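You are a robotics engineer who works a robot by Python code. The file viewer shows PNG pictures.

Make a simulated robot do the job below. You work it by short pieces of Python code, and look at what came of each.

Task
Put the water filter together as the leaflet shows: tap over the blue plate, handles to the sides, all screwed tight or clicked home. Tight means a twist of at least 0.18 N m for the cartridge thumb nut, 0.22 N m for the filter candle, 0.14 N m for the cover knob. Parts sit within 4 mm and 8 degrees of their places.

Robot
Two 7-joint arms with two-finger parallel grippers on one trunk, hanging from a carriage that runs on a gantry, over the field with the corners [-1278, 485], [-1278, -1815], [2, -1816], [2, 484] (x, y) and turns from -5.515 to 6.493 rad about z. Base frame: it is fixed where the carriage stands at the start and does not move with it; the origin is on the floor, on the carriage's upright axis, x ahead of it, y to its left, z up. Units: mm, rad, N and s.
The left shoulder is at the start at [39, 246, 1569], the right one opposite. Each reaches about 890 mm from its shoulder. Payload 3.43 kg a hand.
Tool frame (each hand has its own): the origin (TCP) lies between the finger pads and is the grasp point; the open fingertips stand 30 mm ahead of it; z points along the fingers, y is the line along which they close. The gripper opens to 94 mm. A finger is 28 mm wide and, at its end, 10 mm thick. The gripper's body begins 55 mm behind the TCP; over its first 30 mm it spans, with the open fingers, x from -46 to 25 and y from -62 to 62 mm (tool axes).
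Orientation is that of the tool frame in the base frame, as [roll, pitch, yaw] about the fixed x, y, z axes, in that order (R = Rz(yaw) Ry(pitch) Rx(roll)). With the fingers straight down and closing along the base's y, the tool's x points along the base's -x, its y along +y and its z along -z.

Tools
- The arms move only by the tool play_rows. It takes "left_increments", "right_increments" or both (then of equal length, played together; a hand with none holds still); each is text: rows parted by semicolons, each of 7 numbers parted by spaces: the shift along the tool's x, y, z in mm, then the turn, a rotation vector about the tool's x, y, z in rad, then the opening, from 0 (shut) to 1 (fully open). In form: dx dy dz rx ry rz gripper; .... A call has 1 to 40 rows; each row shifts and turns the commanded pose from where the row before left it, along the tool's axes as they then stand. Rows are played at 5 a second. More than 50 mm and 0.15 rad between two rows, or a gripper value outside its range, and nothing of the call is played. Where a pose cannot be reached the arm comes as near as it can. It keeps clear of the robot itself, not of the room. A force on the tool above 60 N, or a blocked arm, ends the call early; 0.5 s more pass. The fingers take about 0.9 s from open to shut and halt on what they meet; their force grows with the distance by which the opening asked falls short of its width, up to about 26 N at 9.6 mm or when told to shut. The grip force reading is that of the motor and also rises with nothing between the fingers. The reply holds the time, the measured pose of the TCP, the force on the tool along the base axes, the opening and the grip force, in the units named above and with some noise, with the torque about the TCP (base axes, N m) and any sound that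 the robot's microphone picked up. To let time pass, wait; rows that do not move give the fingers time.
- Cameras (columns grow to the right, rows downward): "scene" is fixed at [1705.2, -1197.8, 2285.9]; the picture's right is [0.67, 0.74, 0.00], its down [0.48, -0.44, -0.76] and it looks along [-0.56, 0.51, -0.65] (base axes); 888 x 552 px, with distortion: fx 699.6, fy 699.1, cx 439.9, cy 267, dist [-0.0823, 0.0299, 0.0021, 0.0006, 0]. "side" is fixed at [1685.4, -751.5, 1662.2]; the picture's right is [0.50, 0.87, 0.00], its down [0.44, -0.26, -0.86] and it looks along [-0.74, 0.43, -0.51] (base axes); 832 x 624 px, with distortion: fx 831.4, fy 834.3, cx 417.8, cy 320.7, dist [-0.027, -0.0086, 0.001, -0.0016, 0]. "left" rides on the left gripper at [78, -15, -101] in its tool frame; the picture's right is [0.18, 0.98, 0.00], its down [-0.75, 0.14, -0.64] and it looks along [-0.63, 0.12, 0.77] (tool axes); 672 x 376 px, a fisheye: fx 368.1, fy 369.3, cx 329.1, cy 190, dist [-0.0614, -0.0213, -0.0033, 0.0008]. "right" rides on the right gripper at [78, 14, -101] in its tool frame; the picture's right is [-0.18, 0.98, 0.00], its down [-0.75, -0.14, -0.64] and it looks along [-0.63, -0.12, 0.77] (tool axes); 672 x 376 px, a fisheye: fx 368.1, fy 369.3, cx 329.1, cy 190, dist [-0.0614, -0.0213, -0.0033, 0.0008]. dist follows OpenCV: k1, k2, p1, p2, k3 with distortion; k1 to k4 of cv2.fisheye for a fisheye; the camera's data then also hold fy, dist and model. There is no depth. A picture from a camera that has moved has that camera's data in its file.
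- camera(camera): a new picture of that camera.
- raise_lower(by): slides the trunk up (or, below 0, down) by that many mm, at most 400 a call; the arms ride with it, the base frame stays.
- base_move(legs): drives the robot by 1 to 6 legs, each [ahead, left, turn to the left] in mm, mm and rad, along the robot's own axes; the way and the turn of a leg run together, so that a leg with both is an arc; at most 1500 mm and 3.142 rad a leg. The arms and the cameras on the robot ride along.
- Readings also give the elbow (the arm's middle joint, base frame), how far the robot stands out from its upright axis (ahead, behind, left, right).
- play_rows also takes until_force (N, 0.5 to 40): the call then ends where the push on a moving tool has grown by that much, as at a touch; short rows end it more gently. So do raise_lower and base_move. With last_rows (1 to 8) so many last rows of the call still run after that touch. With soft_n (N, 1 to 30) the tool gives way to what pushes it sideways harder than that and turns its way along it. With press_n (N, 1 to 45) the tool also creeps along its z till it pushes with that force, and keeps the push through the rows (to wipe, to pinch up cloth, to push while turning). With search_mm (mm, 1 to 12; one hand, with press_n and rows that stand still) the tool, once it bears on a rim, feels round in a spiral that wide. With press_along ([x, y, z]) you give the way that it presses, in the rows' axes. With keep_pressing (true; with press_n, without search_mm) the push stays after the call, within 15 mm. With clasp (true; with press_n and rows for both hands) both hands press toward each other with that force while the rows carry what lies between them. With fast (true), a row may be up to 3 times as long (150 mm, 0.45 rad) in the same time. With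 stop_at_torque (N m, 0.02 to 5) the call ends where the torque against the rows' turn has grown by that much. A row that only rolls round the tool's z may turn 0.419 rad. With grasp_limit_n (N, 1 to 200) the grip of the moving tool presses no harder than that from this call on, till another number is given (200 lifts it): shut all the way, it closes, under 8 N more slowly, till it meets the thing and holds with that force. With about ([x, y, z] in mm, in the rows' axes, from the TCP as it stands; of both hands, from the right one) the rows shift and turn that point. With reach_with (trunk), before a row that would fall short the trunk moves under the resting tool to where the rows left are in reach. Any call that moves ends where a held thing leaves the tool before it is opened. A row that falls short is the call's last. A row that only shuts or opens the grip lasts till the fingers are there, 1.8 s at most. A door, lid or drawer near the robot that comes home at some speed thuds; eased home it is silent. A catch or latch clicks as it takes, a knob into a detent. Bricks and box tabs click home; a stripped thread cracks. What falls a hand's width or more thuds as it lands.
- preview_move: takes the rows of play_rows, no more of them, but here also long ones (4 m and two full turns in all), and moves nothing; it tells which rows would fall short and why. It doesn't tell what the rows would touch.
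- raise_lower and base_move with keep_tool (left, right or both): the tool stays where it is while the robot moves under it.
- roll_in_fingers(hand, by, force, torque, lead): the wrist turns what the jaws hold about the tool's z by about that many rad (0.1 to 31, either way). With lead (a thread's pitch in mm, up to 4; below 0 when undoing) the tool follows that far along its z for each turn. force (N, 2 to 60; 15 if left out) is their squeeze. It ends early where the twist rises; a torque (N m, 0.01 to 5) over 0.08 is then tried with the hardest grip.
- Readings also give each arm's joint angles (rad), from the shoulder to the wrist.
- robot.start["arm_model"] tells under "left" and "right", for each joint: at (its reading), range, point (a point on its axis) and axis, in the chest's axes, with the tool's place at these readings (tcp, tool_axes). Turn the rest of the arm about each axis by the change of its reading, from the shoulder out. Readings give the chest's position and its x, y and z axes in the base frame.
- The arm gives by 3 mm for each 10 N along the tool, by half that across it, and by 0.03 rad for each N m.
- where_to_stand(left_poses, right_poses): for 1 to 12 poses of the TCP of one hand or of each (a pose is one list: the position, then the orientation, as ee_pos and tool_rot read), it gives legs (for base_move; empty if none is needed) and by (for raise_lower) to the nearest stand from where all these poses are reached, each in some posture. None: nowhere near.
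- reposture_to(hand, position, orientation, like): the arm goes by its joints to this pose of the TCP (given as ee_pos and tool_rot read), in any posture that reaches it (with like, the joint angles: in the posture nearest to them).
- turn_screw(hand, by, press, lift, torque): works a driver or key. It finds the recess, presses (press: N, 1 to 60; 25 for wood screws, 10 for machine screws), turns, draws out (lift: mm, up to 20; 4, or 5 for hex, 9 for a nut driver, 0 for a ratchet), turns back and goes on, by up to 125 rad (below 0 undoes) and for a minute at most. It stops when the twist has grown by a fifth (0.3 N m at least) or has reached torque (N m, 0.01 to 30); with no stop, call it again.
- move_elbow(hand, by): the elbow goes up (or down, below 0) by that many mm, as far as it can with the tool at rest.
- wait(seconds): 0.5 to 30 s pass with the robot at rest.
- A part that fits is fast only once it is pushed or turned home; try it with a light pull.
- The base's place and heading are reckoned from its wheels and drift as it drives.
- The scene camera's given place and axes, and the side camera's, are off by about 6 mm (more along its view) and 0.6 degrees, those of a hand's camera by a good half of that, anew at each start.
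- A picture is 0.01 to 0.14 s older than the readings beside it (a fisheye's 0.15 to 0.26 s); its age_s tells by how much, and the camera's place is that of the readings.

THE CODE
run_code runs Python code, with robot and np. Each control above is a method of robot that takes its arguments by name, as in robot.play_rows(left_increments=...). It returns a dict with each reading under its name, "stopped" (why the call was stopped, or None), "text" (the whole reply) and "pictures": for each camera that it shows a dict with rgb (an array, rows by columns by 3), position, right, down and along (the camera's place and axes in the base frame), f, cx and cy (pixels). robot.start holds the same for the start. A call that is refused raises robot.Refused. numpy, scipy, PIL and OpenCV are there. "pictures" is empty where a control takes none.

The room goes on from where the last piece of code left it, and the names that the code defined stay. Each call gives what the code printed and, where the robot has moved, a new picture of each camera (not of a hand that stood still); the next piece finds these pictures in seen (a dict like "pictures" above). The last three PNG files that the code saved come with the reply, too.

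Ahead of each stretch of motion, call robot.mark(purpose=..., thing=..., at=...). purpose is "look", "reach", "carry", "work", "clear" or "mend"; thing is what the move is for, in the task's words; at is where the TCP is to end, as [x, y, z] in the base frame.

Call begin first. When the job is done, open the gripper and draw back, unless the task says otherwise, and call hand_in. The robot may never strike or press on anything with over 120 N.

Request:
begin()

```text
The code runs in /workdir/runs/start0.
time_s: 0.0
left_ee_pos: [510.5, 77.8, 1133.3]
left_tool_rot: [-3.142, 0.0, 3.141]
left_contact_force: [0.3, 0.2, -0.1]
left_wrist_torque: [-0.01, 0.03, -0.02]
left_opening: 93.8
left_finger_force: 0.1
left_joint angles: [0.323, -0.105, -0.344, 1.492, 0.052, -1.831, 0.309]
left_elbow: [174.5, 199.8, 1260.6]
right_ee_pos: [510.4, -293.9, 1086.1]
right_tool_rot: [3.141, 0.0, 3.142]
right_contact_force: [-0.1, -0.1, -0.6]
right_wrist_torque: [0.0, -0.01, -0.01]
right_opening: 94.0
right_finger_force: 0.0
right_joint angles: [0.241, 0.023, 0.103, 1.494, -0.021, -1.737, -0.086]
right_elbow: [151.6, -256.6, 1248.1]
trunk travel left (down, up): [-722.0, 59.0]
robot x, y, heading: [-1.4, -3.2, 0.0]
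stands out: [558.0, 94.0, 309.0, 355.0]
chest position: [-1.8, -0.3, 1568.7]
chest axes: [[1.0, 0.0, 0.0], [0.0, 1.0, 0.0], [0.0, 0.0, 1.0]]
at 0 s; pictures: scene, right, left, side
```

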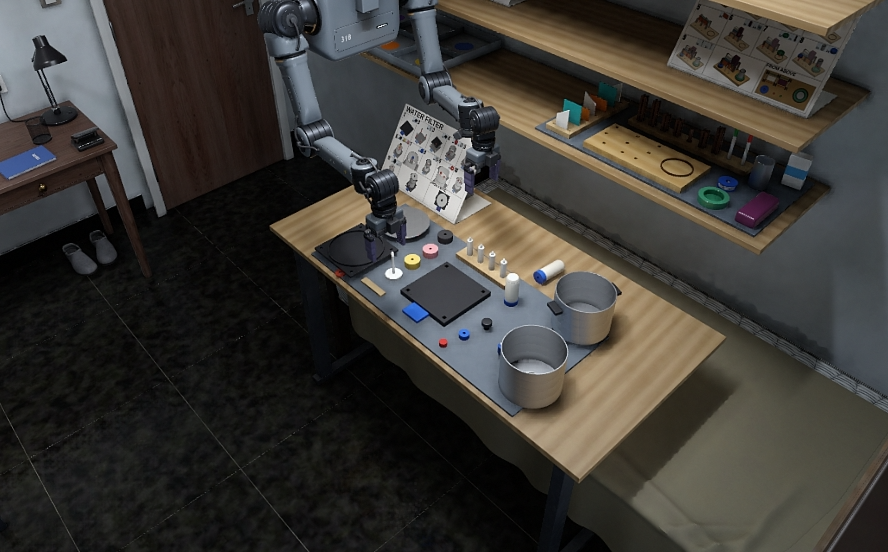

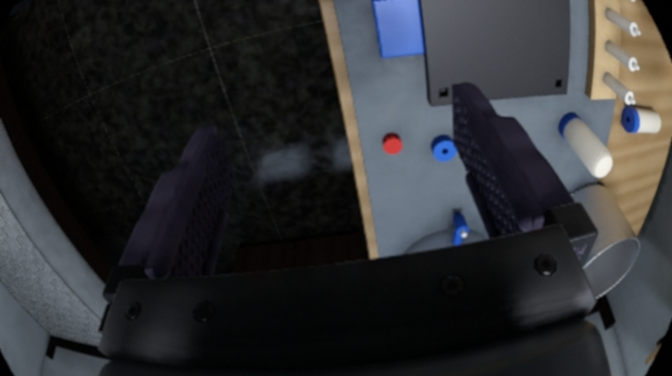

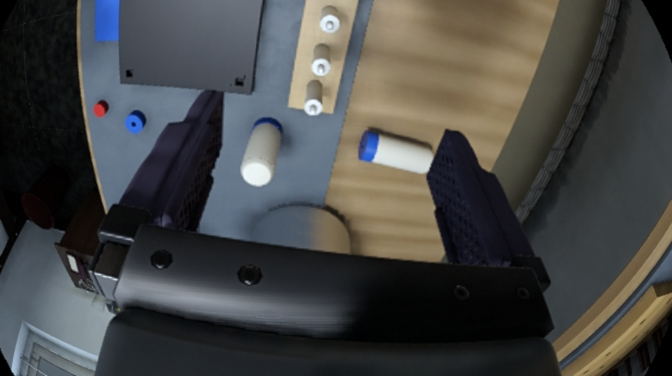

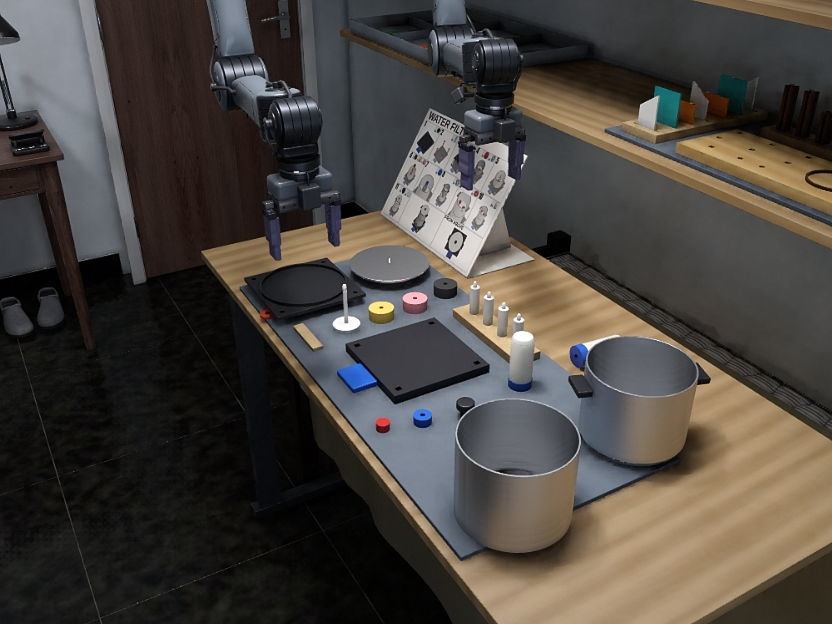

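```python
from PIL import Image
import cv2, os
print(os.getcwd())
print(robot.start.keys())
P=robot.start['pictures']
for k,v in P.items():
    print(k,{a:(b if a!='rgb' else b.shape) for a,b in v.items()})
def crop(pic,box,s,name):
    im=Image.fromarray(pic['rgb'] if isinstance(pic,dict) else pic).crop(box)
    im=im.resize((int(im.width*s),int(im.height*s)),Image.BICUBIC); im.save(name)
crop(P['side'],(370,95,545,290),6,'a.png')
crop(P['scene'],(370,90,500,235),7,'b.png')
crop(P['side'],(230,230,720,570),2.8,'c.png')
print(robot.start['arm_model'])
```

```text
/workdir/runs/start0
dict_keys(['stopped', 'text', 'time_s', 'left_ee_pos', 'left_tool_rot', 'left_contact_force', 'left_wrist_torque', 'left_opening', 'left_finger_force', 'left_joint angles', 'left_elbow', 'right_ee_pos', 'right_tool_rot', 'right_contact_force', 'right_wrist_torque', 'right_opening', 'right_finger_force', 'right_joint angles', 'right_elbow', 'trunk travel left (down, up)', 'robot x, y, heading', 'stands out', 'chest position', 'chest axes', 'pictures', 'arm_model'])
scene {'position': array([ 1705.2, -1197.8,  2285.9]), 'right': array([0.6723, 0.7403, 0.    ]), 'down': array([ 0.4796, -0.4356, -0.7617]), 'along': array([-0.5639,  0.5121, -0.6479]), 'f': 699.6, 'cx': 439.9, 'cy': 267.0, 'fy': 699.1, 'dist': array([-0.0823,  0.0299,  0.0021,  0.0006,  0.    ]), 'model': 'radial', 'age_s': 0.06, 'rgb': (552, 888, 3)}
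right {'position': array([ 432.1, -278.6, 1188.7]), 'right': array([ 1.843e-01,  9.829e-01, -1.000e-04]), 'down': array([ 0.7543, -0.1414,  0.6412]), 'along': array([ 0.6301, -0.1183, -0.7674]), 'f': 368.1, 'cx': 329.1, 'cy': 190.0, 'fy': 369.3, 'dist': array([-0.0614, -0.0213, -0.0033,  0.0008]), 'model': 'fisheye', 'age_s': 0.169, 'rgb': (376, 672, 3)}
left {'position': array([ 432.2,   63.5, 1233.8]), 'right': array([-1.850e-01,  9.827e-01, -7.000e-04]), 'down': array([0.7535, 0.1423, 0.6419]), 'along': array([ 0.631 ,  0.1183, -0.7668]), 'f': 368.1, 'cx': 329.1, 'cy': 190.0, 'fy': 369.3, 'dist': array([-0.0614, -0.0213, -0.0033,  0.0008]), 'model': 'fisheye', 'age_s': 0.182, 'rgb': (376, 672, 3)}
side {'position': array([1685.4, -751.5, 1662.2]), 'right': array([0.4997, 0.8662, 0.    ]), 'down': array([ 0.4426, -0.2553, -0.8596]), 'along': array([-0.7446,  0.4295, -0.5109]), 'f': 831.4, 'cx': 417.8, 'cy': 320.7, 'fy': 834.3, 'dist': array([-0.027 , -0.0086,  0.001 , -0.0016,  0.    ]), 'model': 'radial', 'age_s': 0.077, 'rgb': (624, 832, 3)}
{'left': {'at': [0.32358, -0.10524, -0.34453, 1.49173, 0.05288, -1.83155, 0.30823], 'range': [[-1.15192, 2.96706], [-0.40143, 2.56563], [-2.56563, 2.56563], [0.03491, 2.51327], [-1.46608, 1.46608], [-2.00713, 2.00713], [-3.00197, 3.00197]], 'point': [[40.0, 173.2, 0.0], [40.0, 246.2, 0.0], [72.1, 235.5, -95.8], [174.7, 200.1, -309.0], [438.1, 100.5, -266.3], [510.0, 77.6, -246.2], [510.0, 77.6, -301.2]], 'axis': [[0.0, -1.0, 0.0], [0.9481, 0.0, 0.318], [-0.3163, 0.1051, 0.9428], [-0.3517, -0.936, -0.0136], [-0.2457, 0.0782, 0.9662], [-0.3034, -0.9529, 0.0], [0.0, 0.0, 1.0]], 'slides': [False, False, False, False, False, False, False], 'tcp': [510.0, 77.6, -436.2], 'tool_axes': [[-1.0, 0.0, 0.0], [0.0, 1.0, 0.0], [0.0, 0.0, -1.0]]},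 'right': {'at': [0.24155, 0.02217, 0.10332, 1.49365, -0.02007, -1.73608, -0.0857], 'range': [[-1.15192, 2.96706], [-0.40143, 2.56563], [-2.56563, 2.56563], [0.03491, 2.51327], [-1.46608, 1.46608], [-2.00713, 2.00713], [-3.00197, 3.00197]], 'point': [[40.0, -173.2, 0.0], [40.0, -246.2, 0.0], [64.3, -248.4, -98.6], [151.2, -256.9, -321.4], [433.9, -286.9, -305.6], [510.7, -293.5, -292.8], [510.7, -293.5, -347.8]], 'axis': [[0.0, -1.0, 0.0], [-0.971, 0.0, -0.2392], [0.2391, -0.0221, -0.9707], [-0.1054, -0.9944, -0.0033], [0.1639, -0.0141, -0.9864], [-0.0856, -0.9963, 0.0], [0.0, 0.0, -1.0]], 'slides': [False, False, False, False, False, False, False], 'tcp': [510.7, -293.5, -482.8], 'tool_axes': [[-1.0, 0.0, 0.0], [0.0, 1.0, 0.0], [0.0, 0.0, -1.0]]}}
at 0 s; pictures: a.png, b.png, c.png
```

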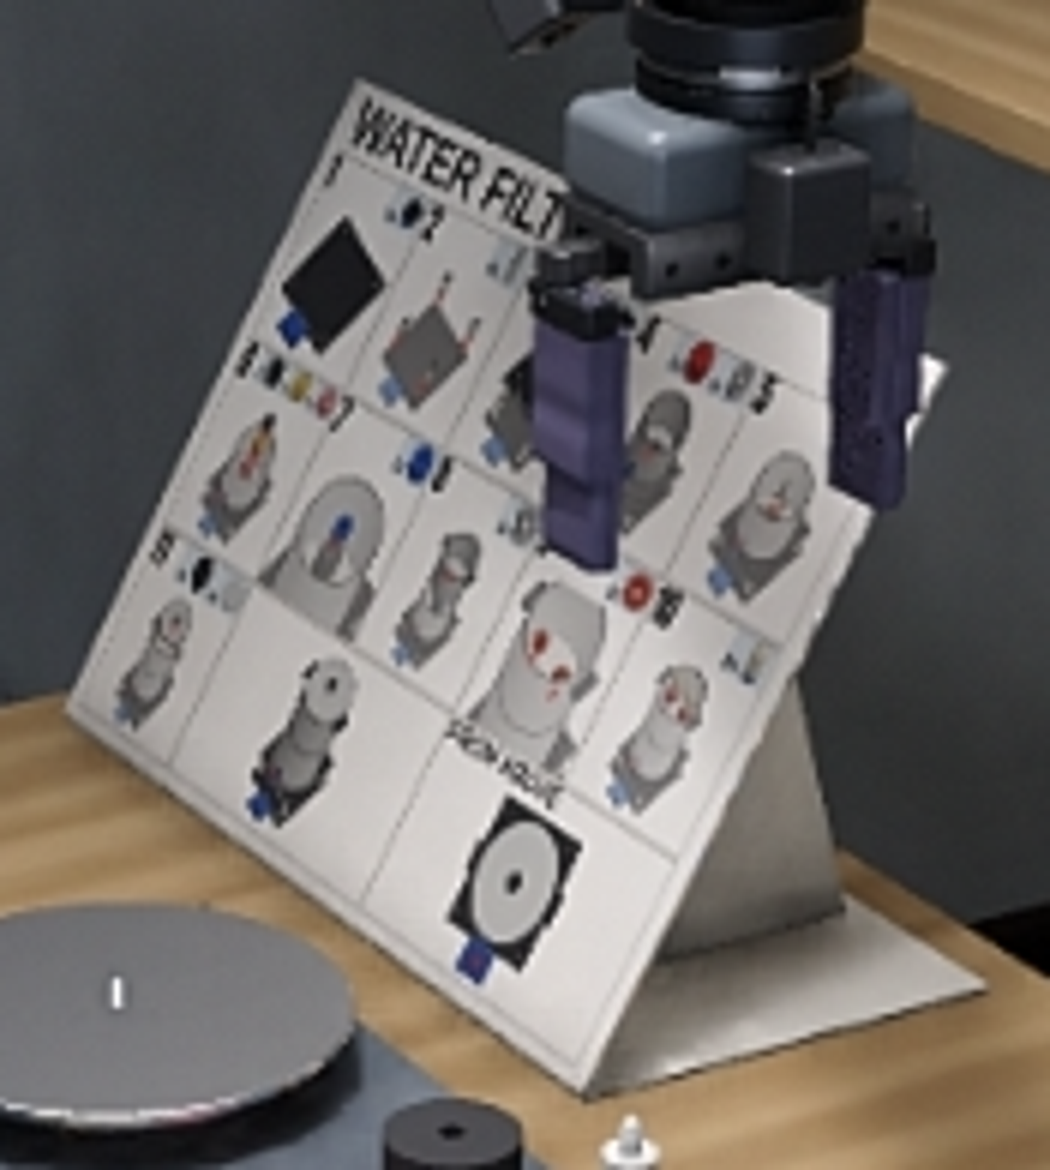

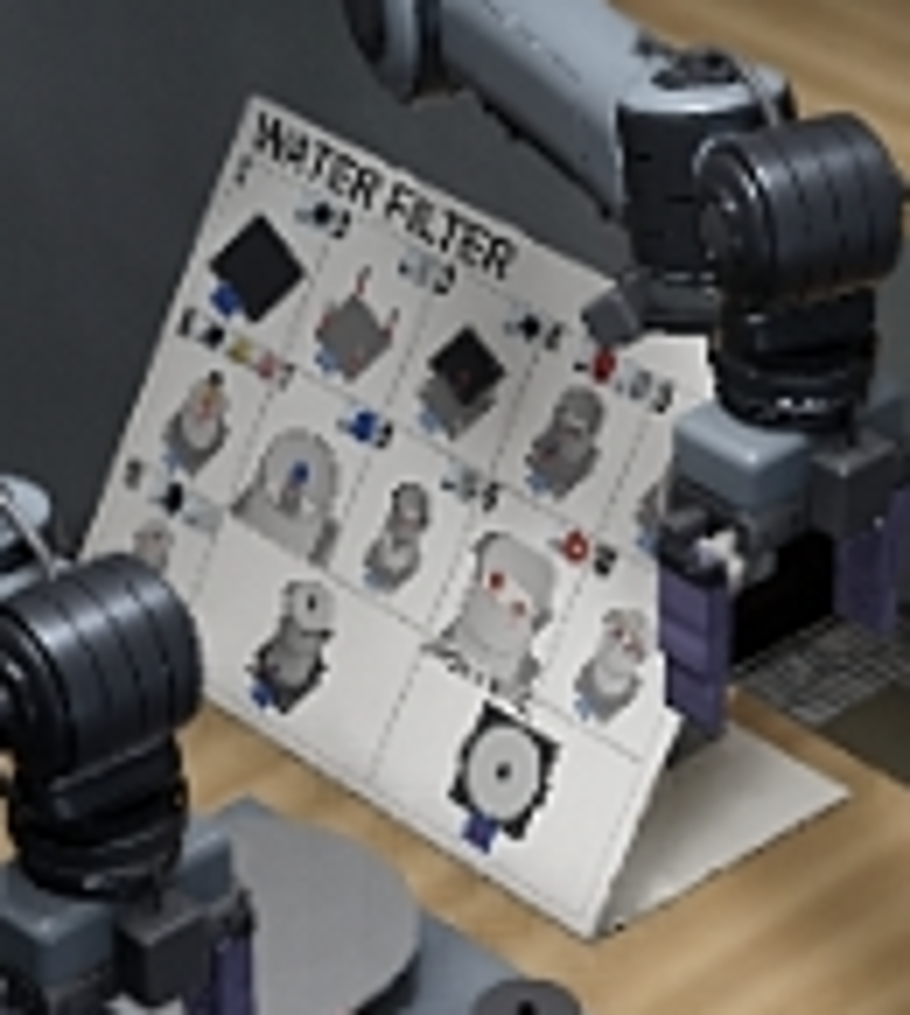

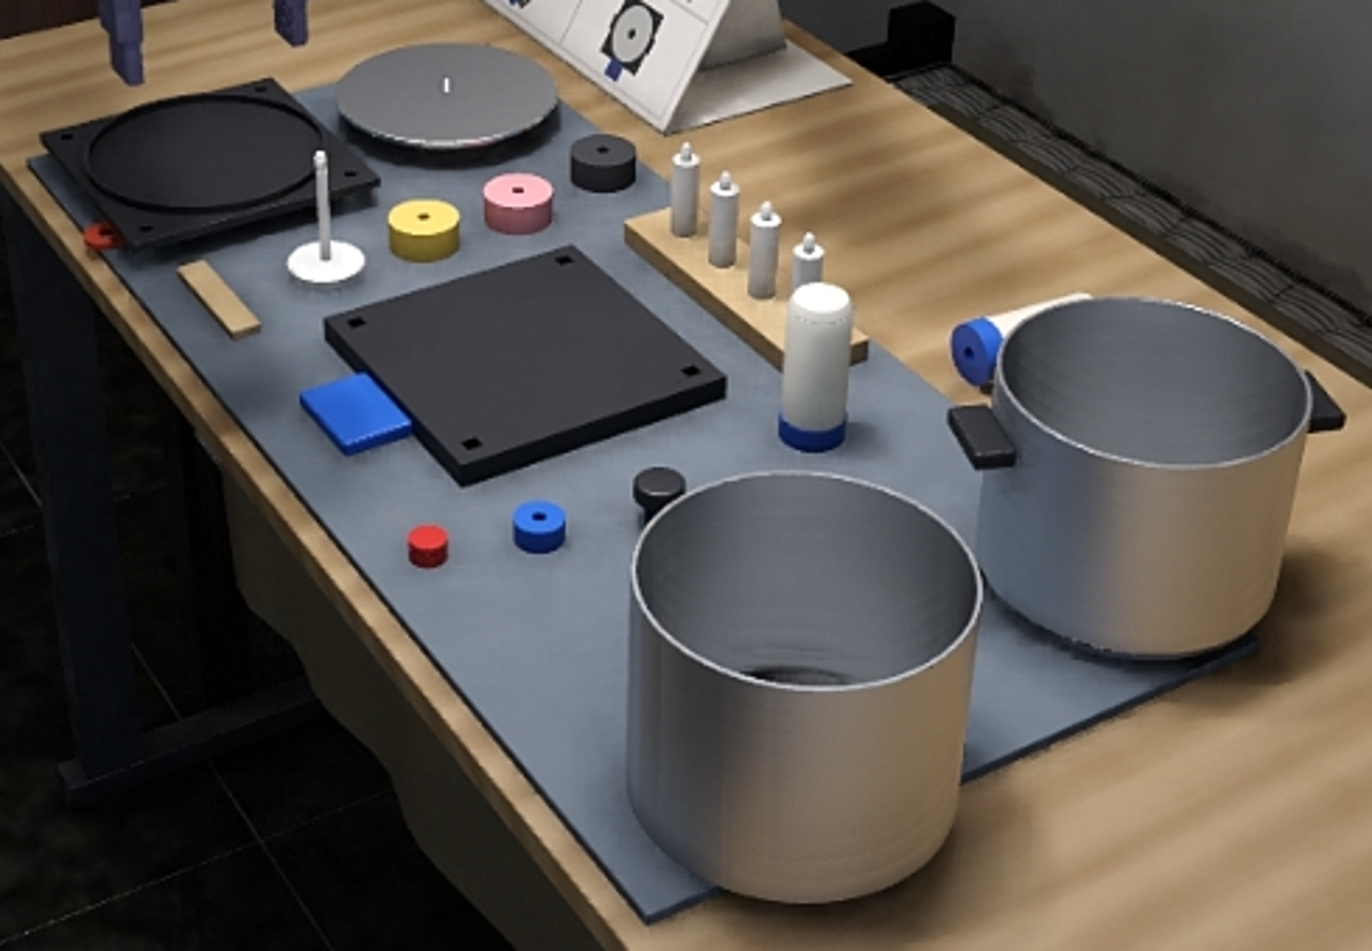

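```python
from scipy.spatial.transform import Rotation as Rot
np.set_printoptions(precision=1,suppress=True,linewidth=160)
def Kof(p): return np.array([[p['f'],0,p['cx']],[0,p.get('fy',p['f']),p['cy']],[0,0,1.]])
def Rof(p):
    M=np.array([p['right'],p['down'],p['along']],float)
    U,_,Vt=np.linalg.svd(M); return U@Vt
def rays(p,uv):
    uv=np.array(uv,float).reshape(-1,1,2)
    if p['model']=='fisheye':
        n=cv2.fisheye.undistortPoints(uv,Kof(p),np.array(p['dist'],float))
    else:
        n=cv2.undistortPoints(uv,Kof(p),np.array(p['dist'],float))
    n=n.reshape(-1,2)
    d=np.c_[n,np.ones(len(n))]@Rof(p)
    return d/np.linalg.norm(d,axis=1,keepdims=True)
def ray(p,u,v): return rays(p,[(u,v)])[0]
def proj(p,X):
    X=np.array(X,float).reshape(-1,3)
    c=(X-np.array(p['position']))@Rof(p).T
    if p['model']=='fisheye':
        r=np.hypot(c[:,0],c[:,1]); th=np.arctan2(r,c[:,2]); k=p['dist']
        td=th*(1+k[0]*th**2+k[1]*th**4+k[2]*th**6+k[3]*th**8)
        s=td/np.maximum(r,1e-9)
        return np.c_[p['f']*c[:,0]*s+p['cx'],p['fy']*c[:,1]*s+p['cy']]
    uv,_=cv2.projectPoints(c,np.zeros(3),np.zeros(3),Kof(p),np.array(p['dist'],float))
    return uv.reshape(-1,2)
def onz(p,u,v,z):
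    d=ray(p,u,v); o=np.array(p['position'],float); return o+d*(z-o[2])/d[2]
def tri(*obs):
    A=np.zeros((3,3));b=np.zeros(3)
    L=[]
    for p,u,v in obs:
        d=ray(p,u,v);M=np.eye(3)-np.outer(d,d);A+=M;b+=M@np.array(p['position']);L.append((M,np.array(p['position'])))
    X=np.linalg.solve(A,b)
    return X,np.array([np.linalg.norm(M@(X-o)) for M,o in L])
def avgpic(cam,n=8):
    ps=[robot.camera(camera=cam)['pictures'][cam] for i in range(n)]
    p=dict(ps[-1]); p['rgb']=np.mean([q['rgb'].astype(float) for q in ps],0).round().astype(np.uint8)
    p['position']=np.mean([q['position'] for q in ps],0)
    for k in ('right','down','along'): p[k]=np.mean([q[k] for q in ps],0)
    return p
S0={c:avgpic(c,8) for c in ('scene','side','left','right')}
def zoom(pic,box,s,name,grid=True,gamma=1.0,pts=None):
    a=pic['rgb'] if isinstance(pic,dict) else pic
    if gamma!=1: a=(255*(a/255.)**gamma).astype(np.uint8)
    x0,y0,x1,y1=box
    im=cv2.resize(np.ascontiguousarray(a[y0:y1,x0:x1]),None,fx=s,fy=s,interpolation=cv2.INTER_CUBIC)
    if grid:
        st=10 if s>=5 else (20 if s>=2.5 else 50)
        for x in range((x0//st+1)*st,x1,st):
            X=int((x-x0+.5)*s); cv2.line(im,(X,0),(X,8),(0,255,0),1); cv2.putText(im,str(x),(X-12,20),0,0.38,(0,255,0),1)
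        for y in range((y0//st+1)*st,y1,st):
            Y=int((y-y0+.5)*s); cv2.line(im,(0,Y),(8,Y),(0,255,0),1); cv2.putText(im,str(y),(10,Y+4),0,0.38,(0,255,0),1)
    if pts is not None:
        for (u,v) in pts:
            cv2.circle(im,(int(round((u-x0+.5)*s)),int(round((v-y0+.5)*s))),1,(255,0,255),-1)
    Image.fromarray(im).save(name)
zoom(S0['scene'],(300,190,640,420),4,'a.png',gamma=.8)
zoom(S0['side'],(230,230,560,450),4,'b.png',gamma=.8)
zoom(S0['right'],(336,0,672,300),3.5,'c.png',gamma=.8)
```

```text
at 0 s; pictures: a.png, b.png, c.png
```

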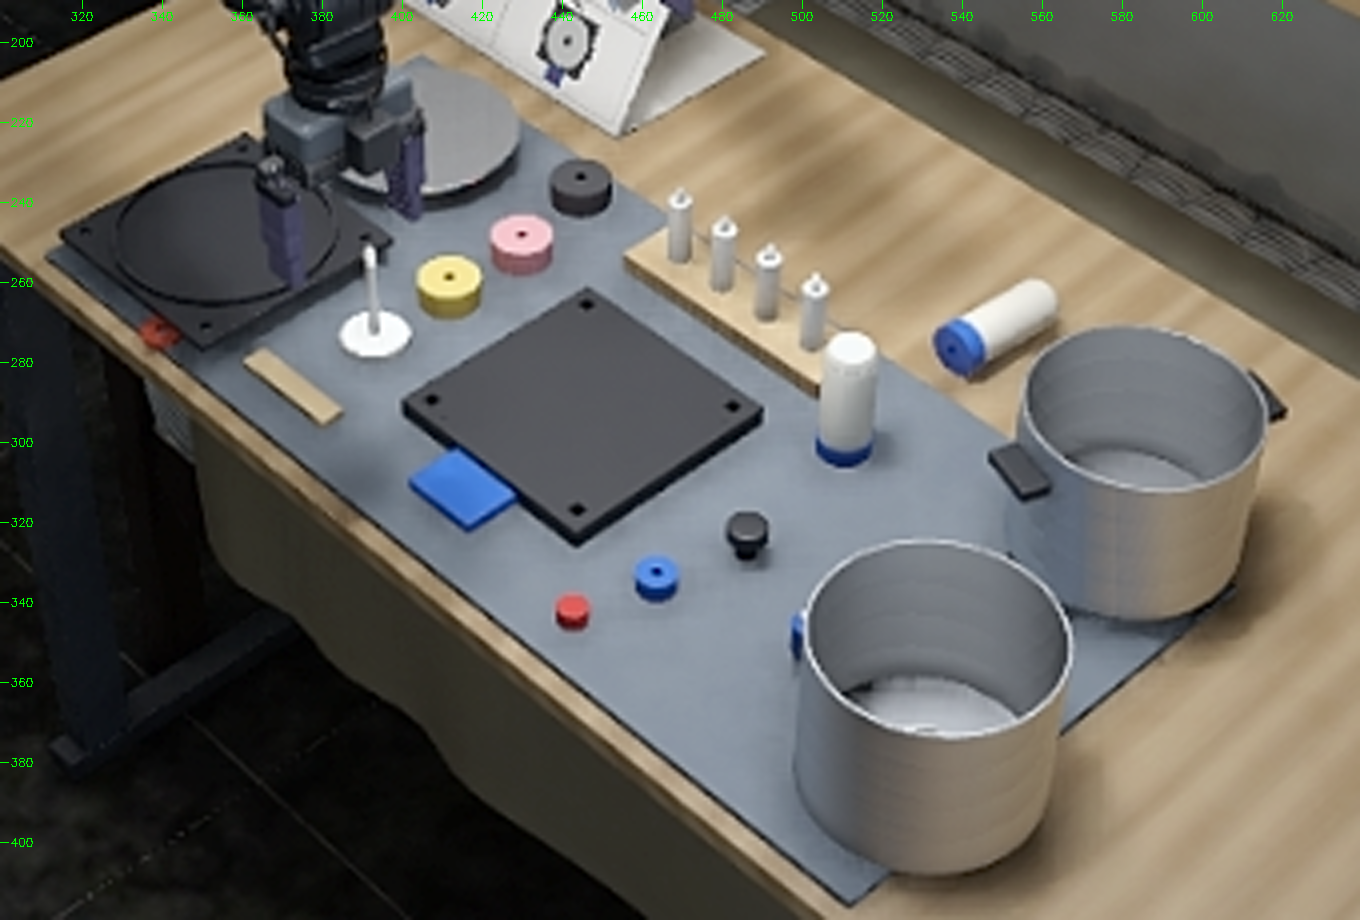

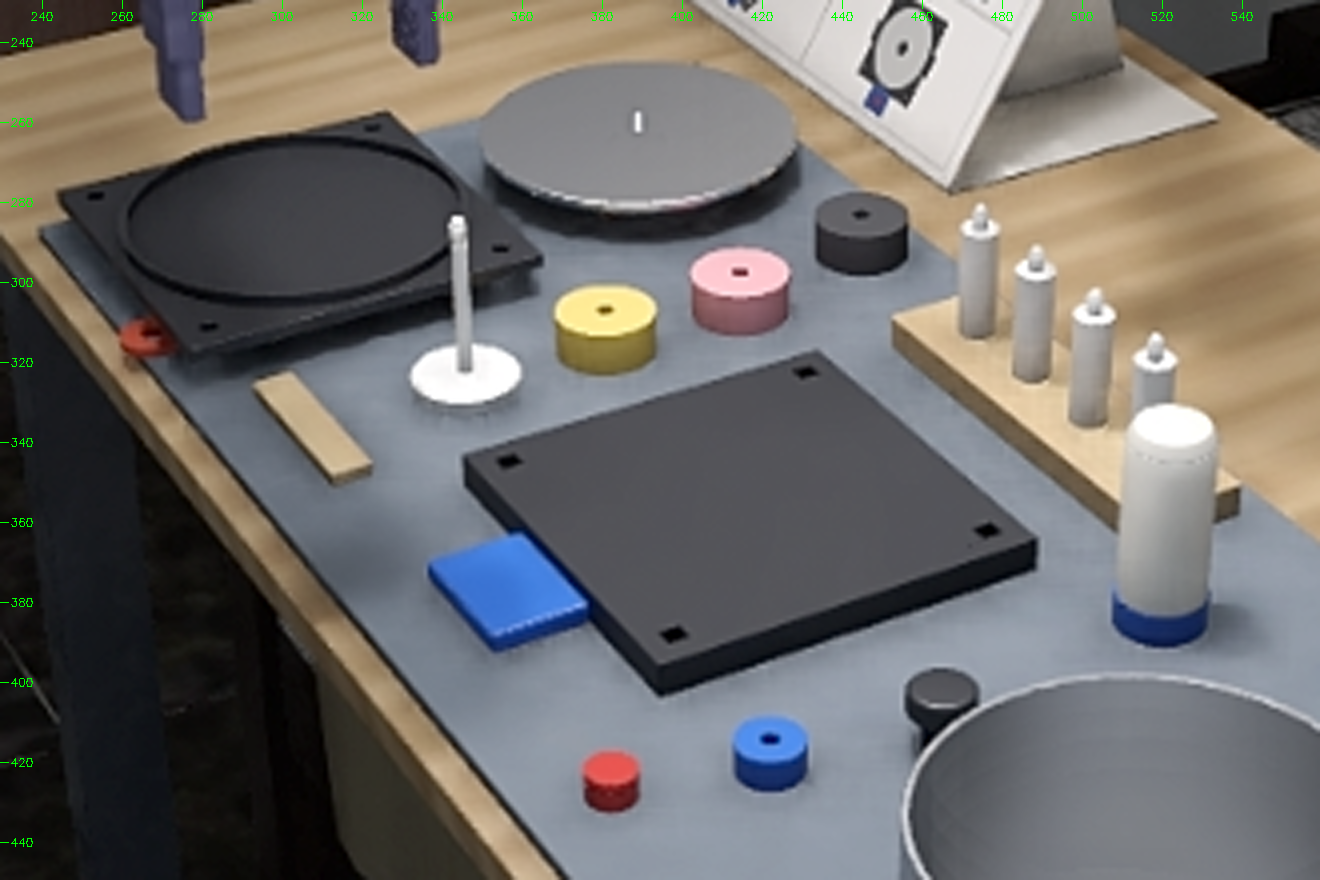

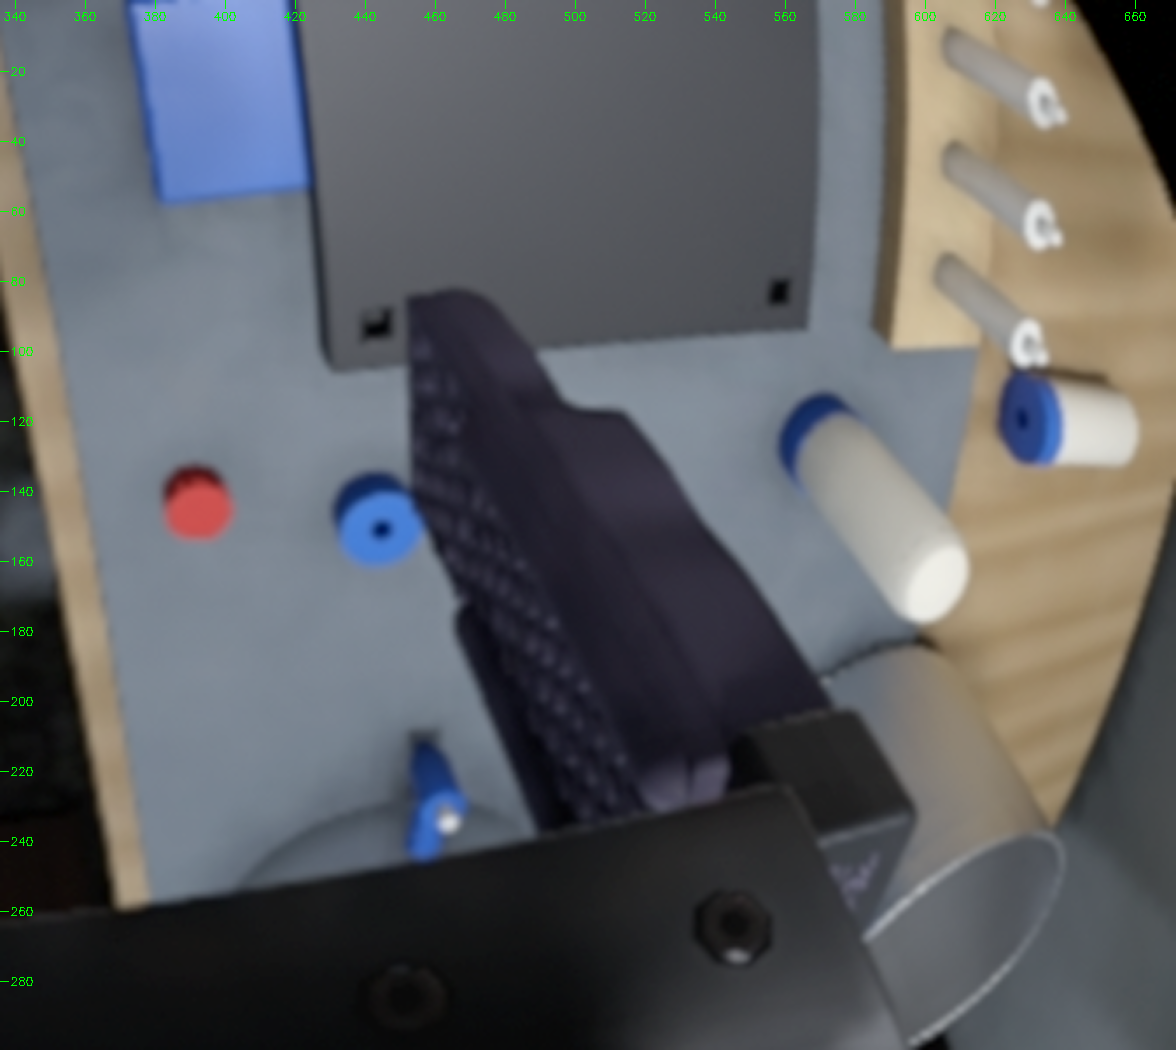

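```python
zoom(S0['left'],(60,0,460,260),3.4,'a.png',gamma=.8)
sc=lambda x,y:(300+x/4-.5,190+y/4-.5)
sd=lambda x,y:(230+x/4-.5,230+y/4-.5)
rt=lambda x,y:(336+x/3.5-.5,y/3.5-.5)
obs={
'hFL':dict(scene=sc(432,400),side=sd(509,461)),
'hBL':dict(scene=sc(587,304),side=sd(805,372)),
'hBR':dict(scene=sc(733,406),side=sd(987,530),right=rt(779,292)),
'hFR':dict(scene=sc(577,510),side=sd(674,634),right=rt(376,324)),
'yel':dict(scene=sc(449,276),side=sd(605,310)),
'pink':dict(scene=sc(521,234),side=sd(740,272)),
'blk':dict(scene=sc(580,176),side=sd(861,214)),
'bluenut':dict(scene=sc(656,572),side=sd(770,739),right=rt(381,529)),
'red':dict(scene=sc(572,607),side=sd(611,768),right=rt(198,510)),
'knob':dict(scene=sc(747,527),side=sd(942,690)),
'rodtop':dict(scene=sc(369,249),side=sd(457,220)),
'leg1':dict(scene=sc(681,191),side=sd(980,208)),
'leg2':dict(scene=sc(725,218),side=sd(1036,249),right=rt(1062,117)),
'leg3':dict(scene=sc(770,247),side=sd(1095,292),right=rt(1056,238)),
'leg4':dict(scene=sc(816,277),side=sd(1156,337),right=rt(1044,359)),
'candle':dict(scene=sc(850,349),side=sd(1172,426),right=rt(933,583)),
'pFL':dict(scene=sc(85,231),side=sd(96,196)),
'pBL':dict(scene=sc(243,147),side=sd(373,128)),
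'pBR':dict(scene=sc(366,238),side=sd(500,248)),
'pFR':dict(scene=sc(206,325),side=sd(208,327)),
'leafc':dict(scene=sc(619,134),side=sd(949,190)),
'leafb':dict(scene=sc(764,54),side=sd(1216,120)),
'leafTL':dict(scene=(370+251/7-.5,90+95/7-.5),side=(370+358/6-.5,95+79/6-.5)),
'leafctr':dict(scene=sc(567,41),side=sd(902,48)),
}
for k,o in obs.items():
    print(k,*tri(*[(S0[c],*uv) for c,uv in o.items()]))
```

```text
hFL [ 390.6 -146.6  760.2] [0.9 0.9]
hBL [379.9  34.1 752.9] [0.8 0.8]
hBR [615.2 -16.  814.3] [12.6 11.   3.1]
hFR [ 616.5 -181.8  813.9] [11.3  9.8  3.4]
yel [280.  -33.8 760.6] [0.5 0.5]
pink [274.8  53.5 756.9] [0.2 0.2]
blk [245.  151.  753.4] [0.5 0.5]
bluenut [ 700.8 -181.2  811.5] [11.   9.9  3.3]
red [ 683.3 -248.2  809.3] [10.6  9.3  3.4]
knob [667.8 -64.2 763.8] [1.4 1.4]
rodtop [ 286.2 -122.1  842.5] [0.3 0.3]
leg1 [388.  135.9 827.1] [0.8 0.8]
leg2 [507.4  80.2 885. ] [13.9 11.4  3.9]
leg3 [556.6  80.8 884.5] [13.5 11.3  3.6]
leg4 [606.5  80.9 885.1] [13.  11.3  3.3]
candle [692.2  26.1 898.5] [12.3 11.1  2.9]
pFL [  23.9 -231.1  765.2] [0.2 0.2]
pBL [ 14.6 -52.2 760.1] [0.2 0.2]
pBR [196.8 -56.7 765.4] [0.1 0.1]
pFR [ 199.3 -231.4  767.4] [1.3 1.3]
leafc [189.9 249.8 719. ] [0.9 0.9]
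leafb [177.2 459.4 706.9] [2.1 2.1]
leafTL [-250.2  397.4  998.8] [4.1 4.1]
leafctr [ 98.3 269.9 770.1] [1.6 1.6]
at 0 s; pictures: a.png
```

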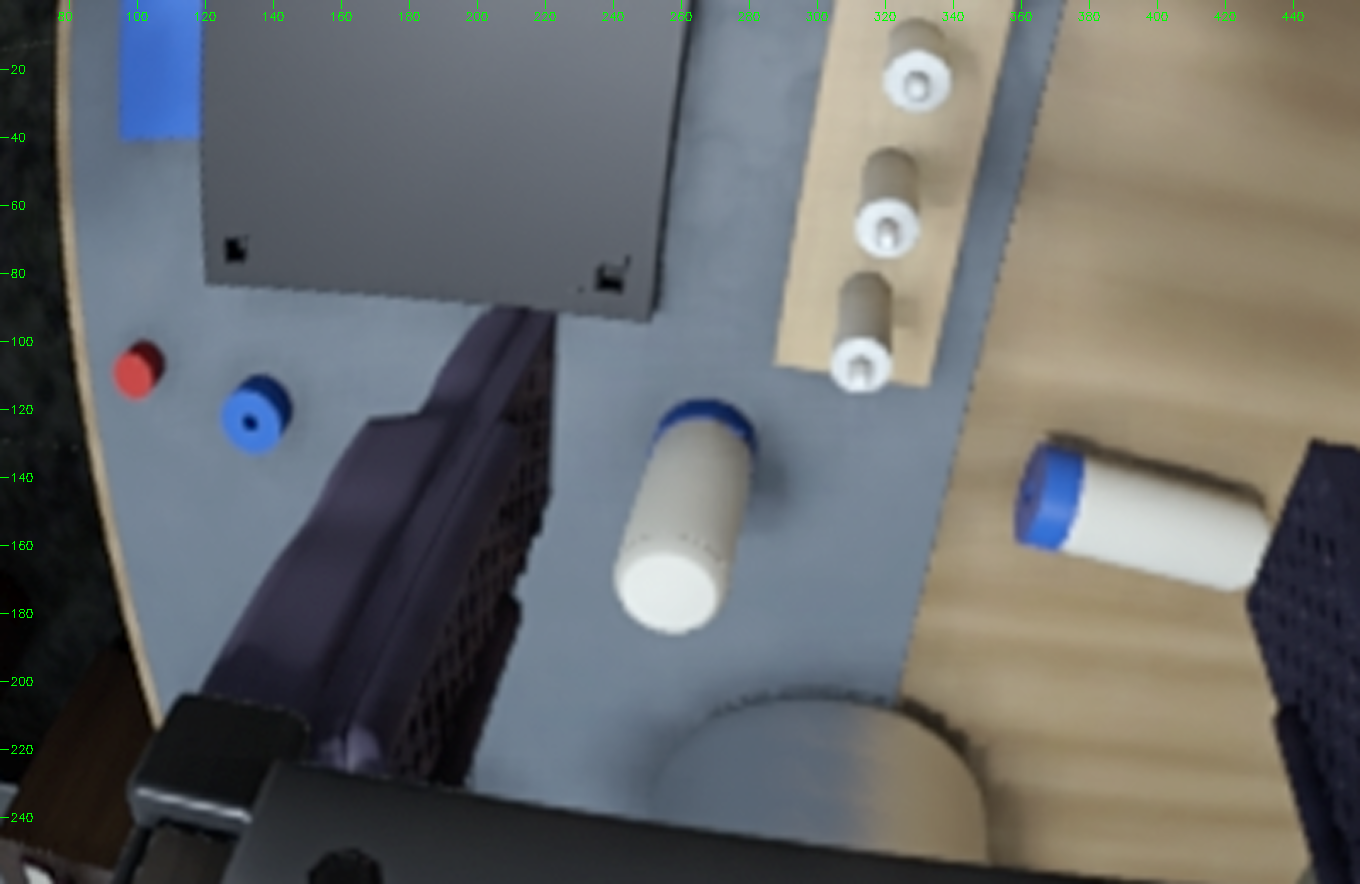

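```python
from scipy.optimize import least_squares
lf=lambda x,y:(60+x/3.4-.5,y/3.4-.5)
obs['hFR']['left']=lf(235,249); obs['hBR']['left']=lf(609,277)
obs['bluenut']['left']=lf(250,422); obs['red']['left']=lf(136,374)
obs['leg2']['left']=lf(917,89); obs['leg3']['left']=lf(887,235); obs['leg4']['left']=lf(860,374)
obs['candle']['left']=lf(669,592)
obs['baseBRc']=dict(scene=sc(763,409),side=sd(1036,539),right=rt(808,328),left=lf(650,321))
obs['baseFRc']=dict(scene=sc(576,531),side=sd(660,667),right=rt(333,370),left=lf(206,283))
obs['blueFR']=dict(scene=sc(468,523),side=sd(497,638),right=rt(162,203),left=lf(120,138))
obs['cand2hole']=dict(scene=sc(955,352),right=rt(1022,418))
obs['rackFR']=dict(right=rt(893,349),left=lf(777,364))
zoom(S0['side'],(250,170,360,270),9,'a.png',gamma=.7)
zoom(S0['side'],(445,110,540,200),10,'b.png',gamma=.7)
zoom(S0['scene'],(350,130,510,270),8,'c.png',gamma=.7)
```

```text
at 0 s; pictures: a.png, b.png, c.png
```

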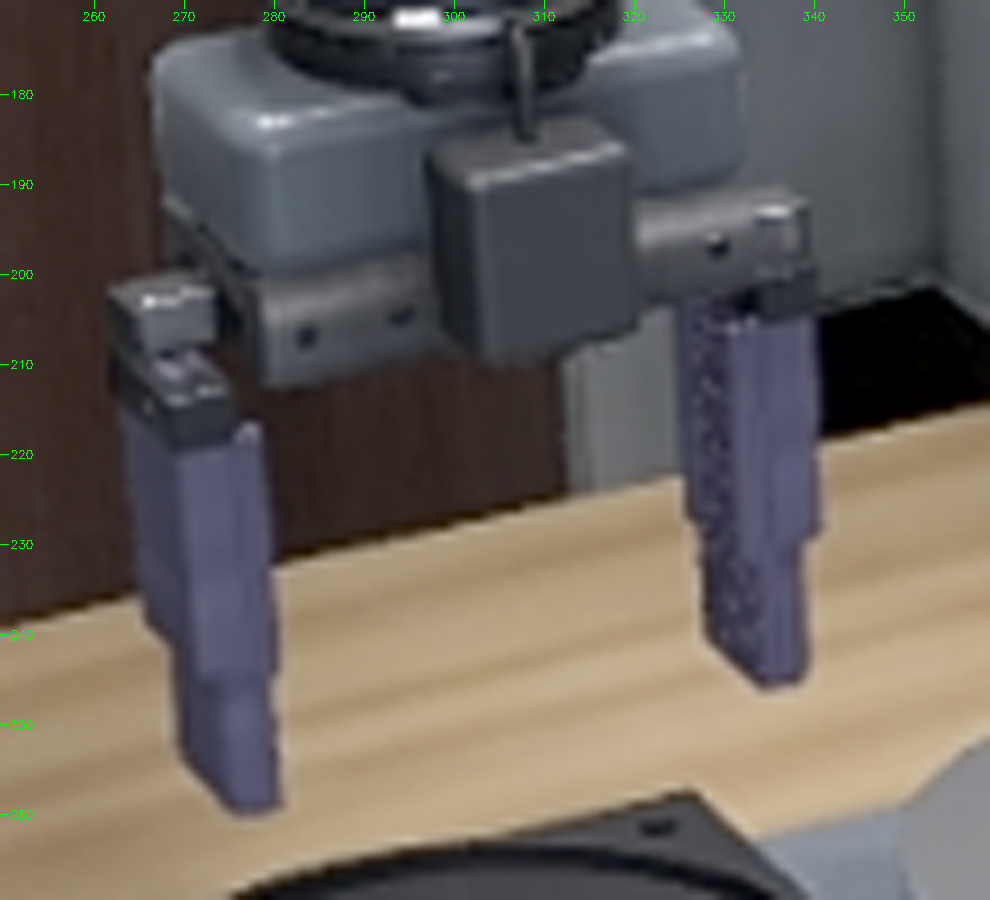

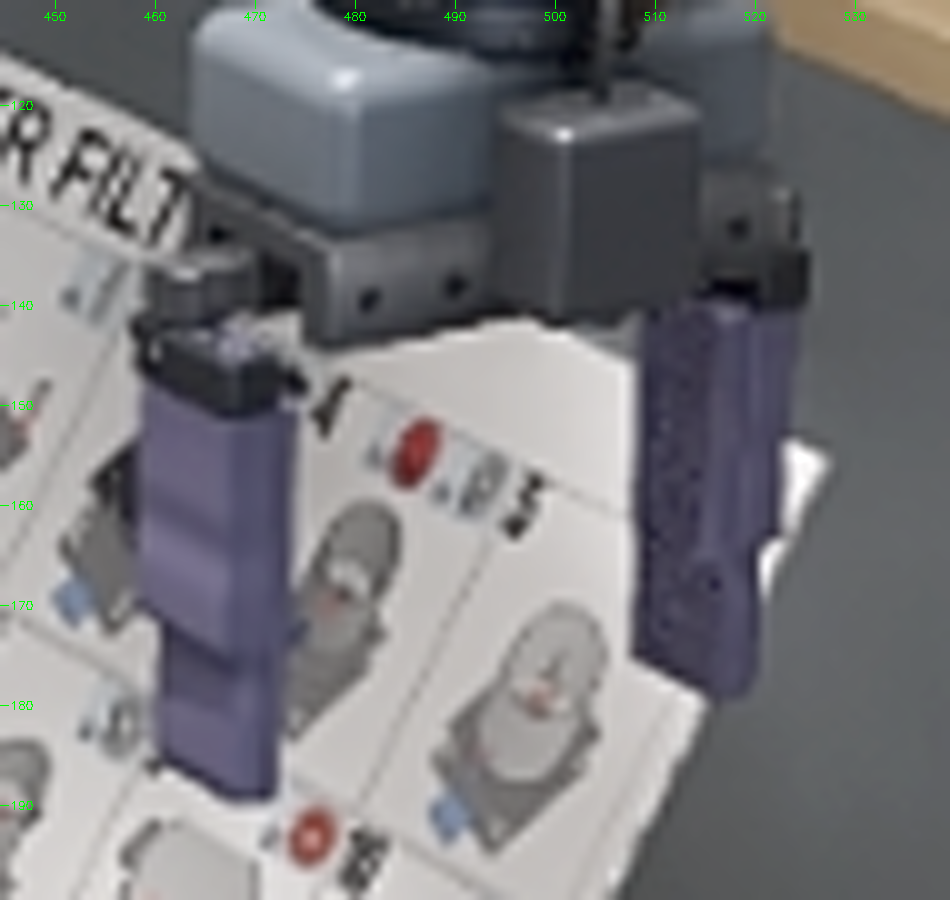

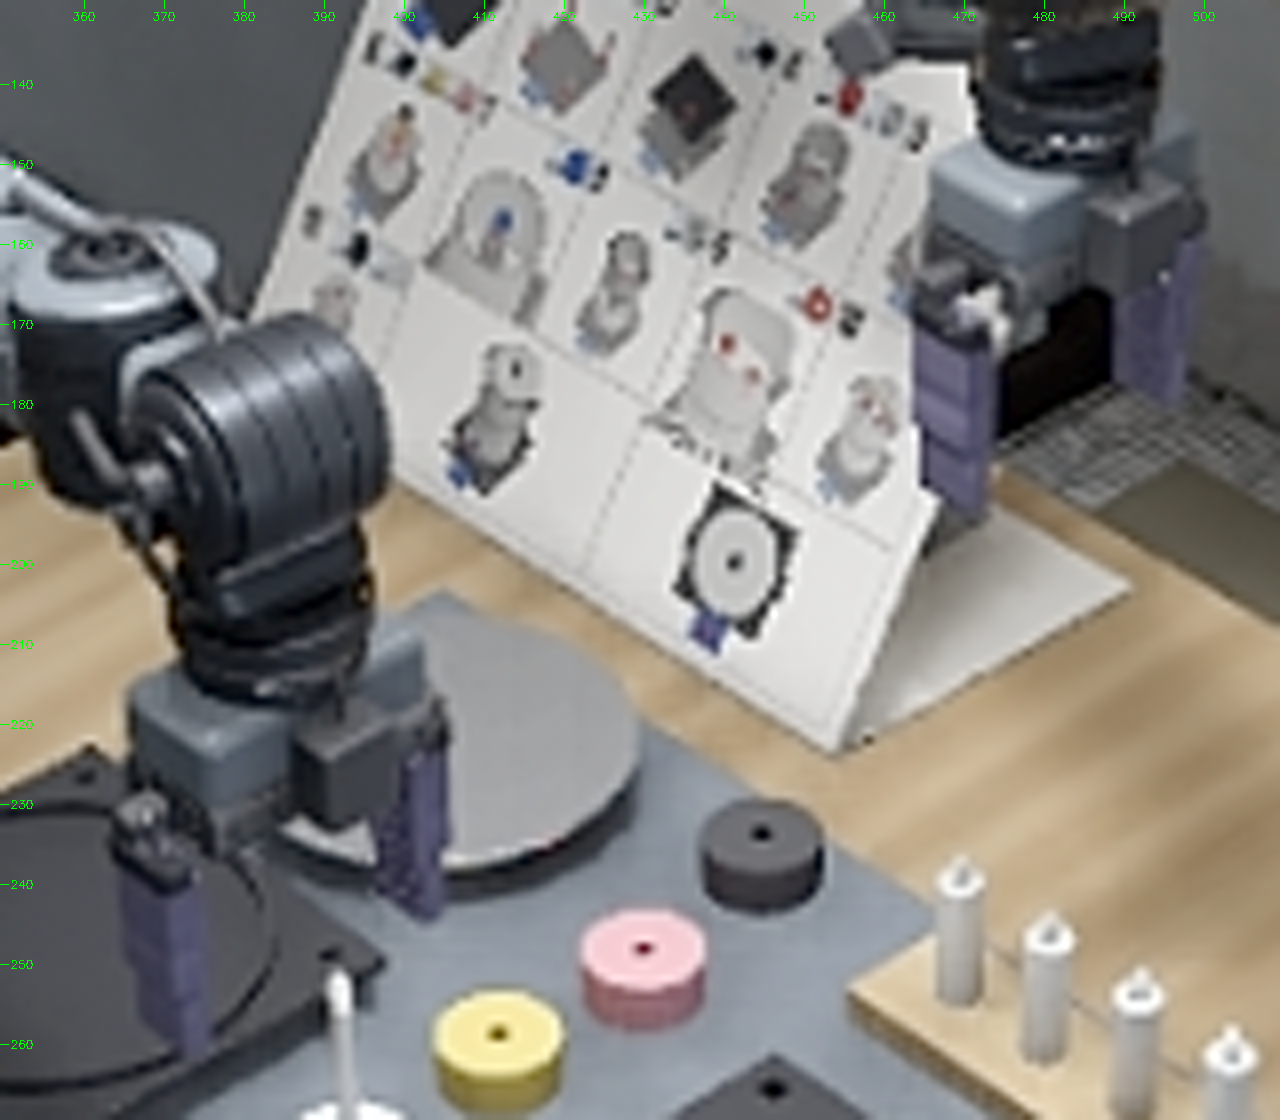

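```python
PICS={'scene':S0['scene'],'side':S0['side'],'left':S0['left'],'right':S0['right']}
CAMOF={'scene':'scene','side':'side','left':'left','right':'right'}
CAMS=['scene','side','left','right']
def corr(p,c,d=None):
    # camera-frame correction: 3 translation (mm), 3 rotation (rad)
    if d is None: d=CORR[c]
    q=dict(p); R=Rof(p)
    R2=Rot.from_rotvec(d[3:]).as_matrix().T@R
    q['position']=np.array(p['position'],float)+R.T@d[:3]
    q['right'],q['down'],q['along']=R2
    return q
known={}
def tip(hand,sgn):
    e=np.array(robot.start[hand+'_ee_pos']); return e+np.array([12,sgn*52,-30.])
obs['tRn']=dict(side=(250+255/9-.5,170+812/9-.5),scene=(350+192/8-.5,130+1053/8-.5)); known['tRn']=(tip('right',-1),2)
obs['tRf']=dict(side=(250+780/9-.5,170+686/9-.5),scene=(350+430/8-.5,130+919/8-.5)); known['tRf']=(tip('right',1),2)
obs['tLn']=dict(side=(445+25-.5,110+79.9-.5),scene=(350+977/8-.5,130+519/8-.5)); known['tLn']=(tip('left',-1),2)
obs['tLf']=dict(side=(445+72.5-.5,110+69.8-.5),scene=(350+1176/8-.5,130+404/8-.5)); known['tLf']=(tip('left',1),2)
samez=[['hFL','hBL','hBR','hFR','baseBRc','baseFRc'],['yel','pink','blk'],['leg1','leg2','leg3','leg4'],['leafc','leafb']]
CORR={c:np.zeros(6) for c in CAMS}
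PTS={}
PCORR={}
def BA(verbose=True):
    global CORR,PTS,PCORR
    names=list(obs)
    hp=[k for k in PICS if CAMOF[k] in('left','right')]
    X0=[PTS[n] if n in PTS else tri(*[(corr(PICS[c],CAMOF[c]),*uv) for c,uv in obs[n].items()])[0] for n in names]
    x0=np.r_[np.concatenate([CORR[c] for c in CAMS]),np.zeros(6*len(hp)),np.ravel(X0)]
    o=24+6*len(hp)
    idx={k:[i for i,n in enumerate(names) if k in obs[n]] for k in PICS}
    uvs={k:np.array([obs[names[i]][k] for i in idx[k]]) for k in PICS}
    def res(x,detail=False):
        r=[];X=x[o:].reshape(-1,3);det={}
        for i,c in enumerate(CAMS):
            d=x[6*i:6*i+6]
            r+=list(d/(np.array([5,5,10,.009,.009,.009]) if i<2 else np.array([2.5,2.5,4,.005,.005,.005])))
        for j,k in enumerate(hp):
            r+=list(x[24+6*j:30+6*j]/np.array([.4,.4,.4,.001,.001,.001]))
        for k in PICS:
            if not idx[k]: continue
            i=CAMS.index(CAMOF[k]); d=x[6*i:6*i+6].copy()
            if k in hp: j=hp.index(k); d+=x[24+6*j:30+6*j]
            e=proj(corr(PICS[k],None,d),X[idx[k]])-uvs[k]
            det[k]=e
            r+=list(e.ravel()/0.5)
        for n,(Y,s) in known.items(): r+=list(np.nan_to_num((X[names.index(n)]-Y)/s))
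        for g in samez:
            z=X[[names.index(n) for n in g],2]; r+=list((z-z.mean())/0.3)
        return det if detail else np.array(r)
    s=least_squares(res,x0,loss='soft_l1',f_scale=2,x_scale='jac')
    for i,c in enumerate(CAMS): CORR[c]=s.x[6*i:6*i+6]
    for j,k in enumerate(hp): PCORR[k]=s.x[24+6*j:30+6*j]
    PTS={n:s.x[o+3*i:o+3*i+3] for i,n in enumerate(names)}
    det=res(s.x,True)
    for c in CAMS: print(c,CORR[c][:3],np.round(np.degrees(CORR[c][3:]),2).tolist())
    for k,e in det.items():
        m=np.linalg.norm(e,axis=1); print(k,'rms %.2f'%np.sqrt((m**2).mean()),[(names[idx[k][i]],round(m[i],1)) for i in range(len(m)) if m[i]>1.3])
    if verbose:
        for n in names: print(n,PTS[n])
BA()
```

```text
scene [ 2.5 -0.3  0.4] [-0.48, 0.36, 0.28]
side [ 1.  1. -4.] [-0.02, -0.1, -0.08]
left [ 1.2  0.  -2.8] [0.07, -0.01, 0.06]
right [-0.3 -0.3  6.3] [-0.14, -0.13, 0.14]
scene rms 0.29 []
side rms 0.28 []
left rms 0.40 []
right rms 0.35 []
hFL [ 460.8 -182.4  807.1]
hBL [459.6 -16.3 807.1]
hBR [625.3 -16.3 807.2]
hFR [ 626.  -182.1  807.1]
yel [359.2 -76.9 809.9]
pink [358.9   3.2 809.9]
blk [335.3  92.4 809.9]
bluenut [ 710.7 -181.9  805.5]
red [ 692.7 -248.7  802.9]
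knob [ 732.  -109.8  818.2]
rodtop [ 360.  -158.1  884.6]
leg1 [468.1  79.8 878.2]
leg2 [517.7  80.8 878.2]
leg3 [566.4  80.8 878.1]
leg4 [616.1  80.9 878.2]
candle [703.   26.8 892.2]
pFL [ 106.8 -260.6  808.7]
pBL [105.8 -93.6 808.4]
pBR [279.2 -98.  813.9]
pFR [ 274.  -261.3  810.5]
leafc [283.6 184.8 777.1]
leafb [286.8 370.5 777. ]
leafTL [-134.2  327.9 1040.1]
leafctr [198.8 203.7 826.7]
baseBRc [641.7   0.6 807.1]
baseFRc [ 642.1 -198.1  807. ]
blueFR [ 577.4 -247.6  799.5]
cand2hole [695.7 165.2 799.7]
rackFR [652.4  51.6 807.8]
tRn [ 522.  -345.8 1055.9]
tRf [ 522.4 -241.1 1056.4]
tLn [ 522.6   24.5 1103.6]
tLf [ 522.3  129.5 1103.5]
at 0 s; pictures: none, as the robot has not moved
```

```python
SC=corr(S0['scene'],'scene'); SD=corr(S0['side'],'side'); RT=corr(S0['right'],'right'); LF=corr(S0['left'],'left')
zoom(S0['side'],(440,320,730,570),4.4,'a.png',gamma=.8)
zoom(S0['side'],(232,235,440,350),6.5,'b.png',gamma=.5)
zoom(S0['scene'],(305,200,440,300),10,'c.png',gamma=.5)
ST=dict(robot.start)
def upd(r):
    for k,v in r.items():
        if k not in('pictures',): ST[k]=v
    return r
def pose(h):
    return np.array(ST[h+'_ee_pos'],float),Rot.from_euler('xyz',ST[h+'_tool_rot']).as_matrix()
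def Rz(a): return Rot.from_euler('z',a,degrees=True).as_matrix()
def Rx(a): return Rot.from_euler('x',a,degrees=True).as_matrix()
def Ry(a): return Rot.from_euler('y',a,degrees=True).as_matrix()
RD=np.diag([-1.,1,-1])
def down(yaw=0,tilt=0,roll=0):
    # yaw 0: camera on the -x side. tilt>0: fingers lean toward the heading (yaw)
    return Rz(yaw)@Ry(-tilt)@Rx(roll)@RD
def rowsof(p0,R0,seq):
    out=[]
    for p,R,g in seq:
        d=R0.T@(p-p0); w=Rot.from_matrix(R0.T@R).as_rotvec()
        out.append('%.3f %.3f %.3f %.5f %.5f %.5f %.4f'%(*d,*w,g)); p0,R0=p,R
    return '; '.join(out)
def prev(h,*poses):
    p0,R0=pose(h)
    r=robot.preview_move(**{h+'_increments':rowsof(p0,R0,[(np.array(p,float),R,1) for p,R in poses])})
    print(r['text'])
    return r
r=prev('right',([90,60,1040],down(90,34)))
print(r.keys())
```

```text
right hand would fall short: row 1 (row 1: the arm would meet the robot's body; short by 311.0 mm and 0.925 rad; another posture of the arm reaches the last pose; with reach_with the robot looks for a place from which the rows are in reach)
dict_keys(['stopped', 'text', 'right hand would fall short', 'pictures'])
at 0 s; pictures: scene, side, a.png, b.png, c.png
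```

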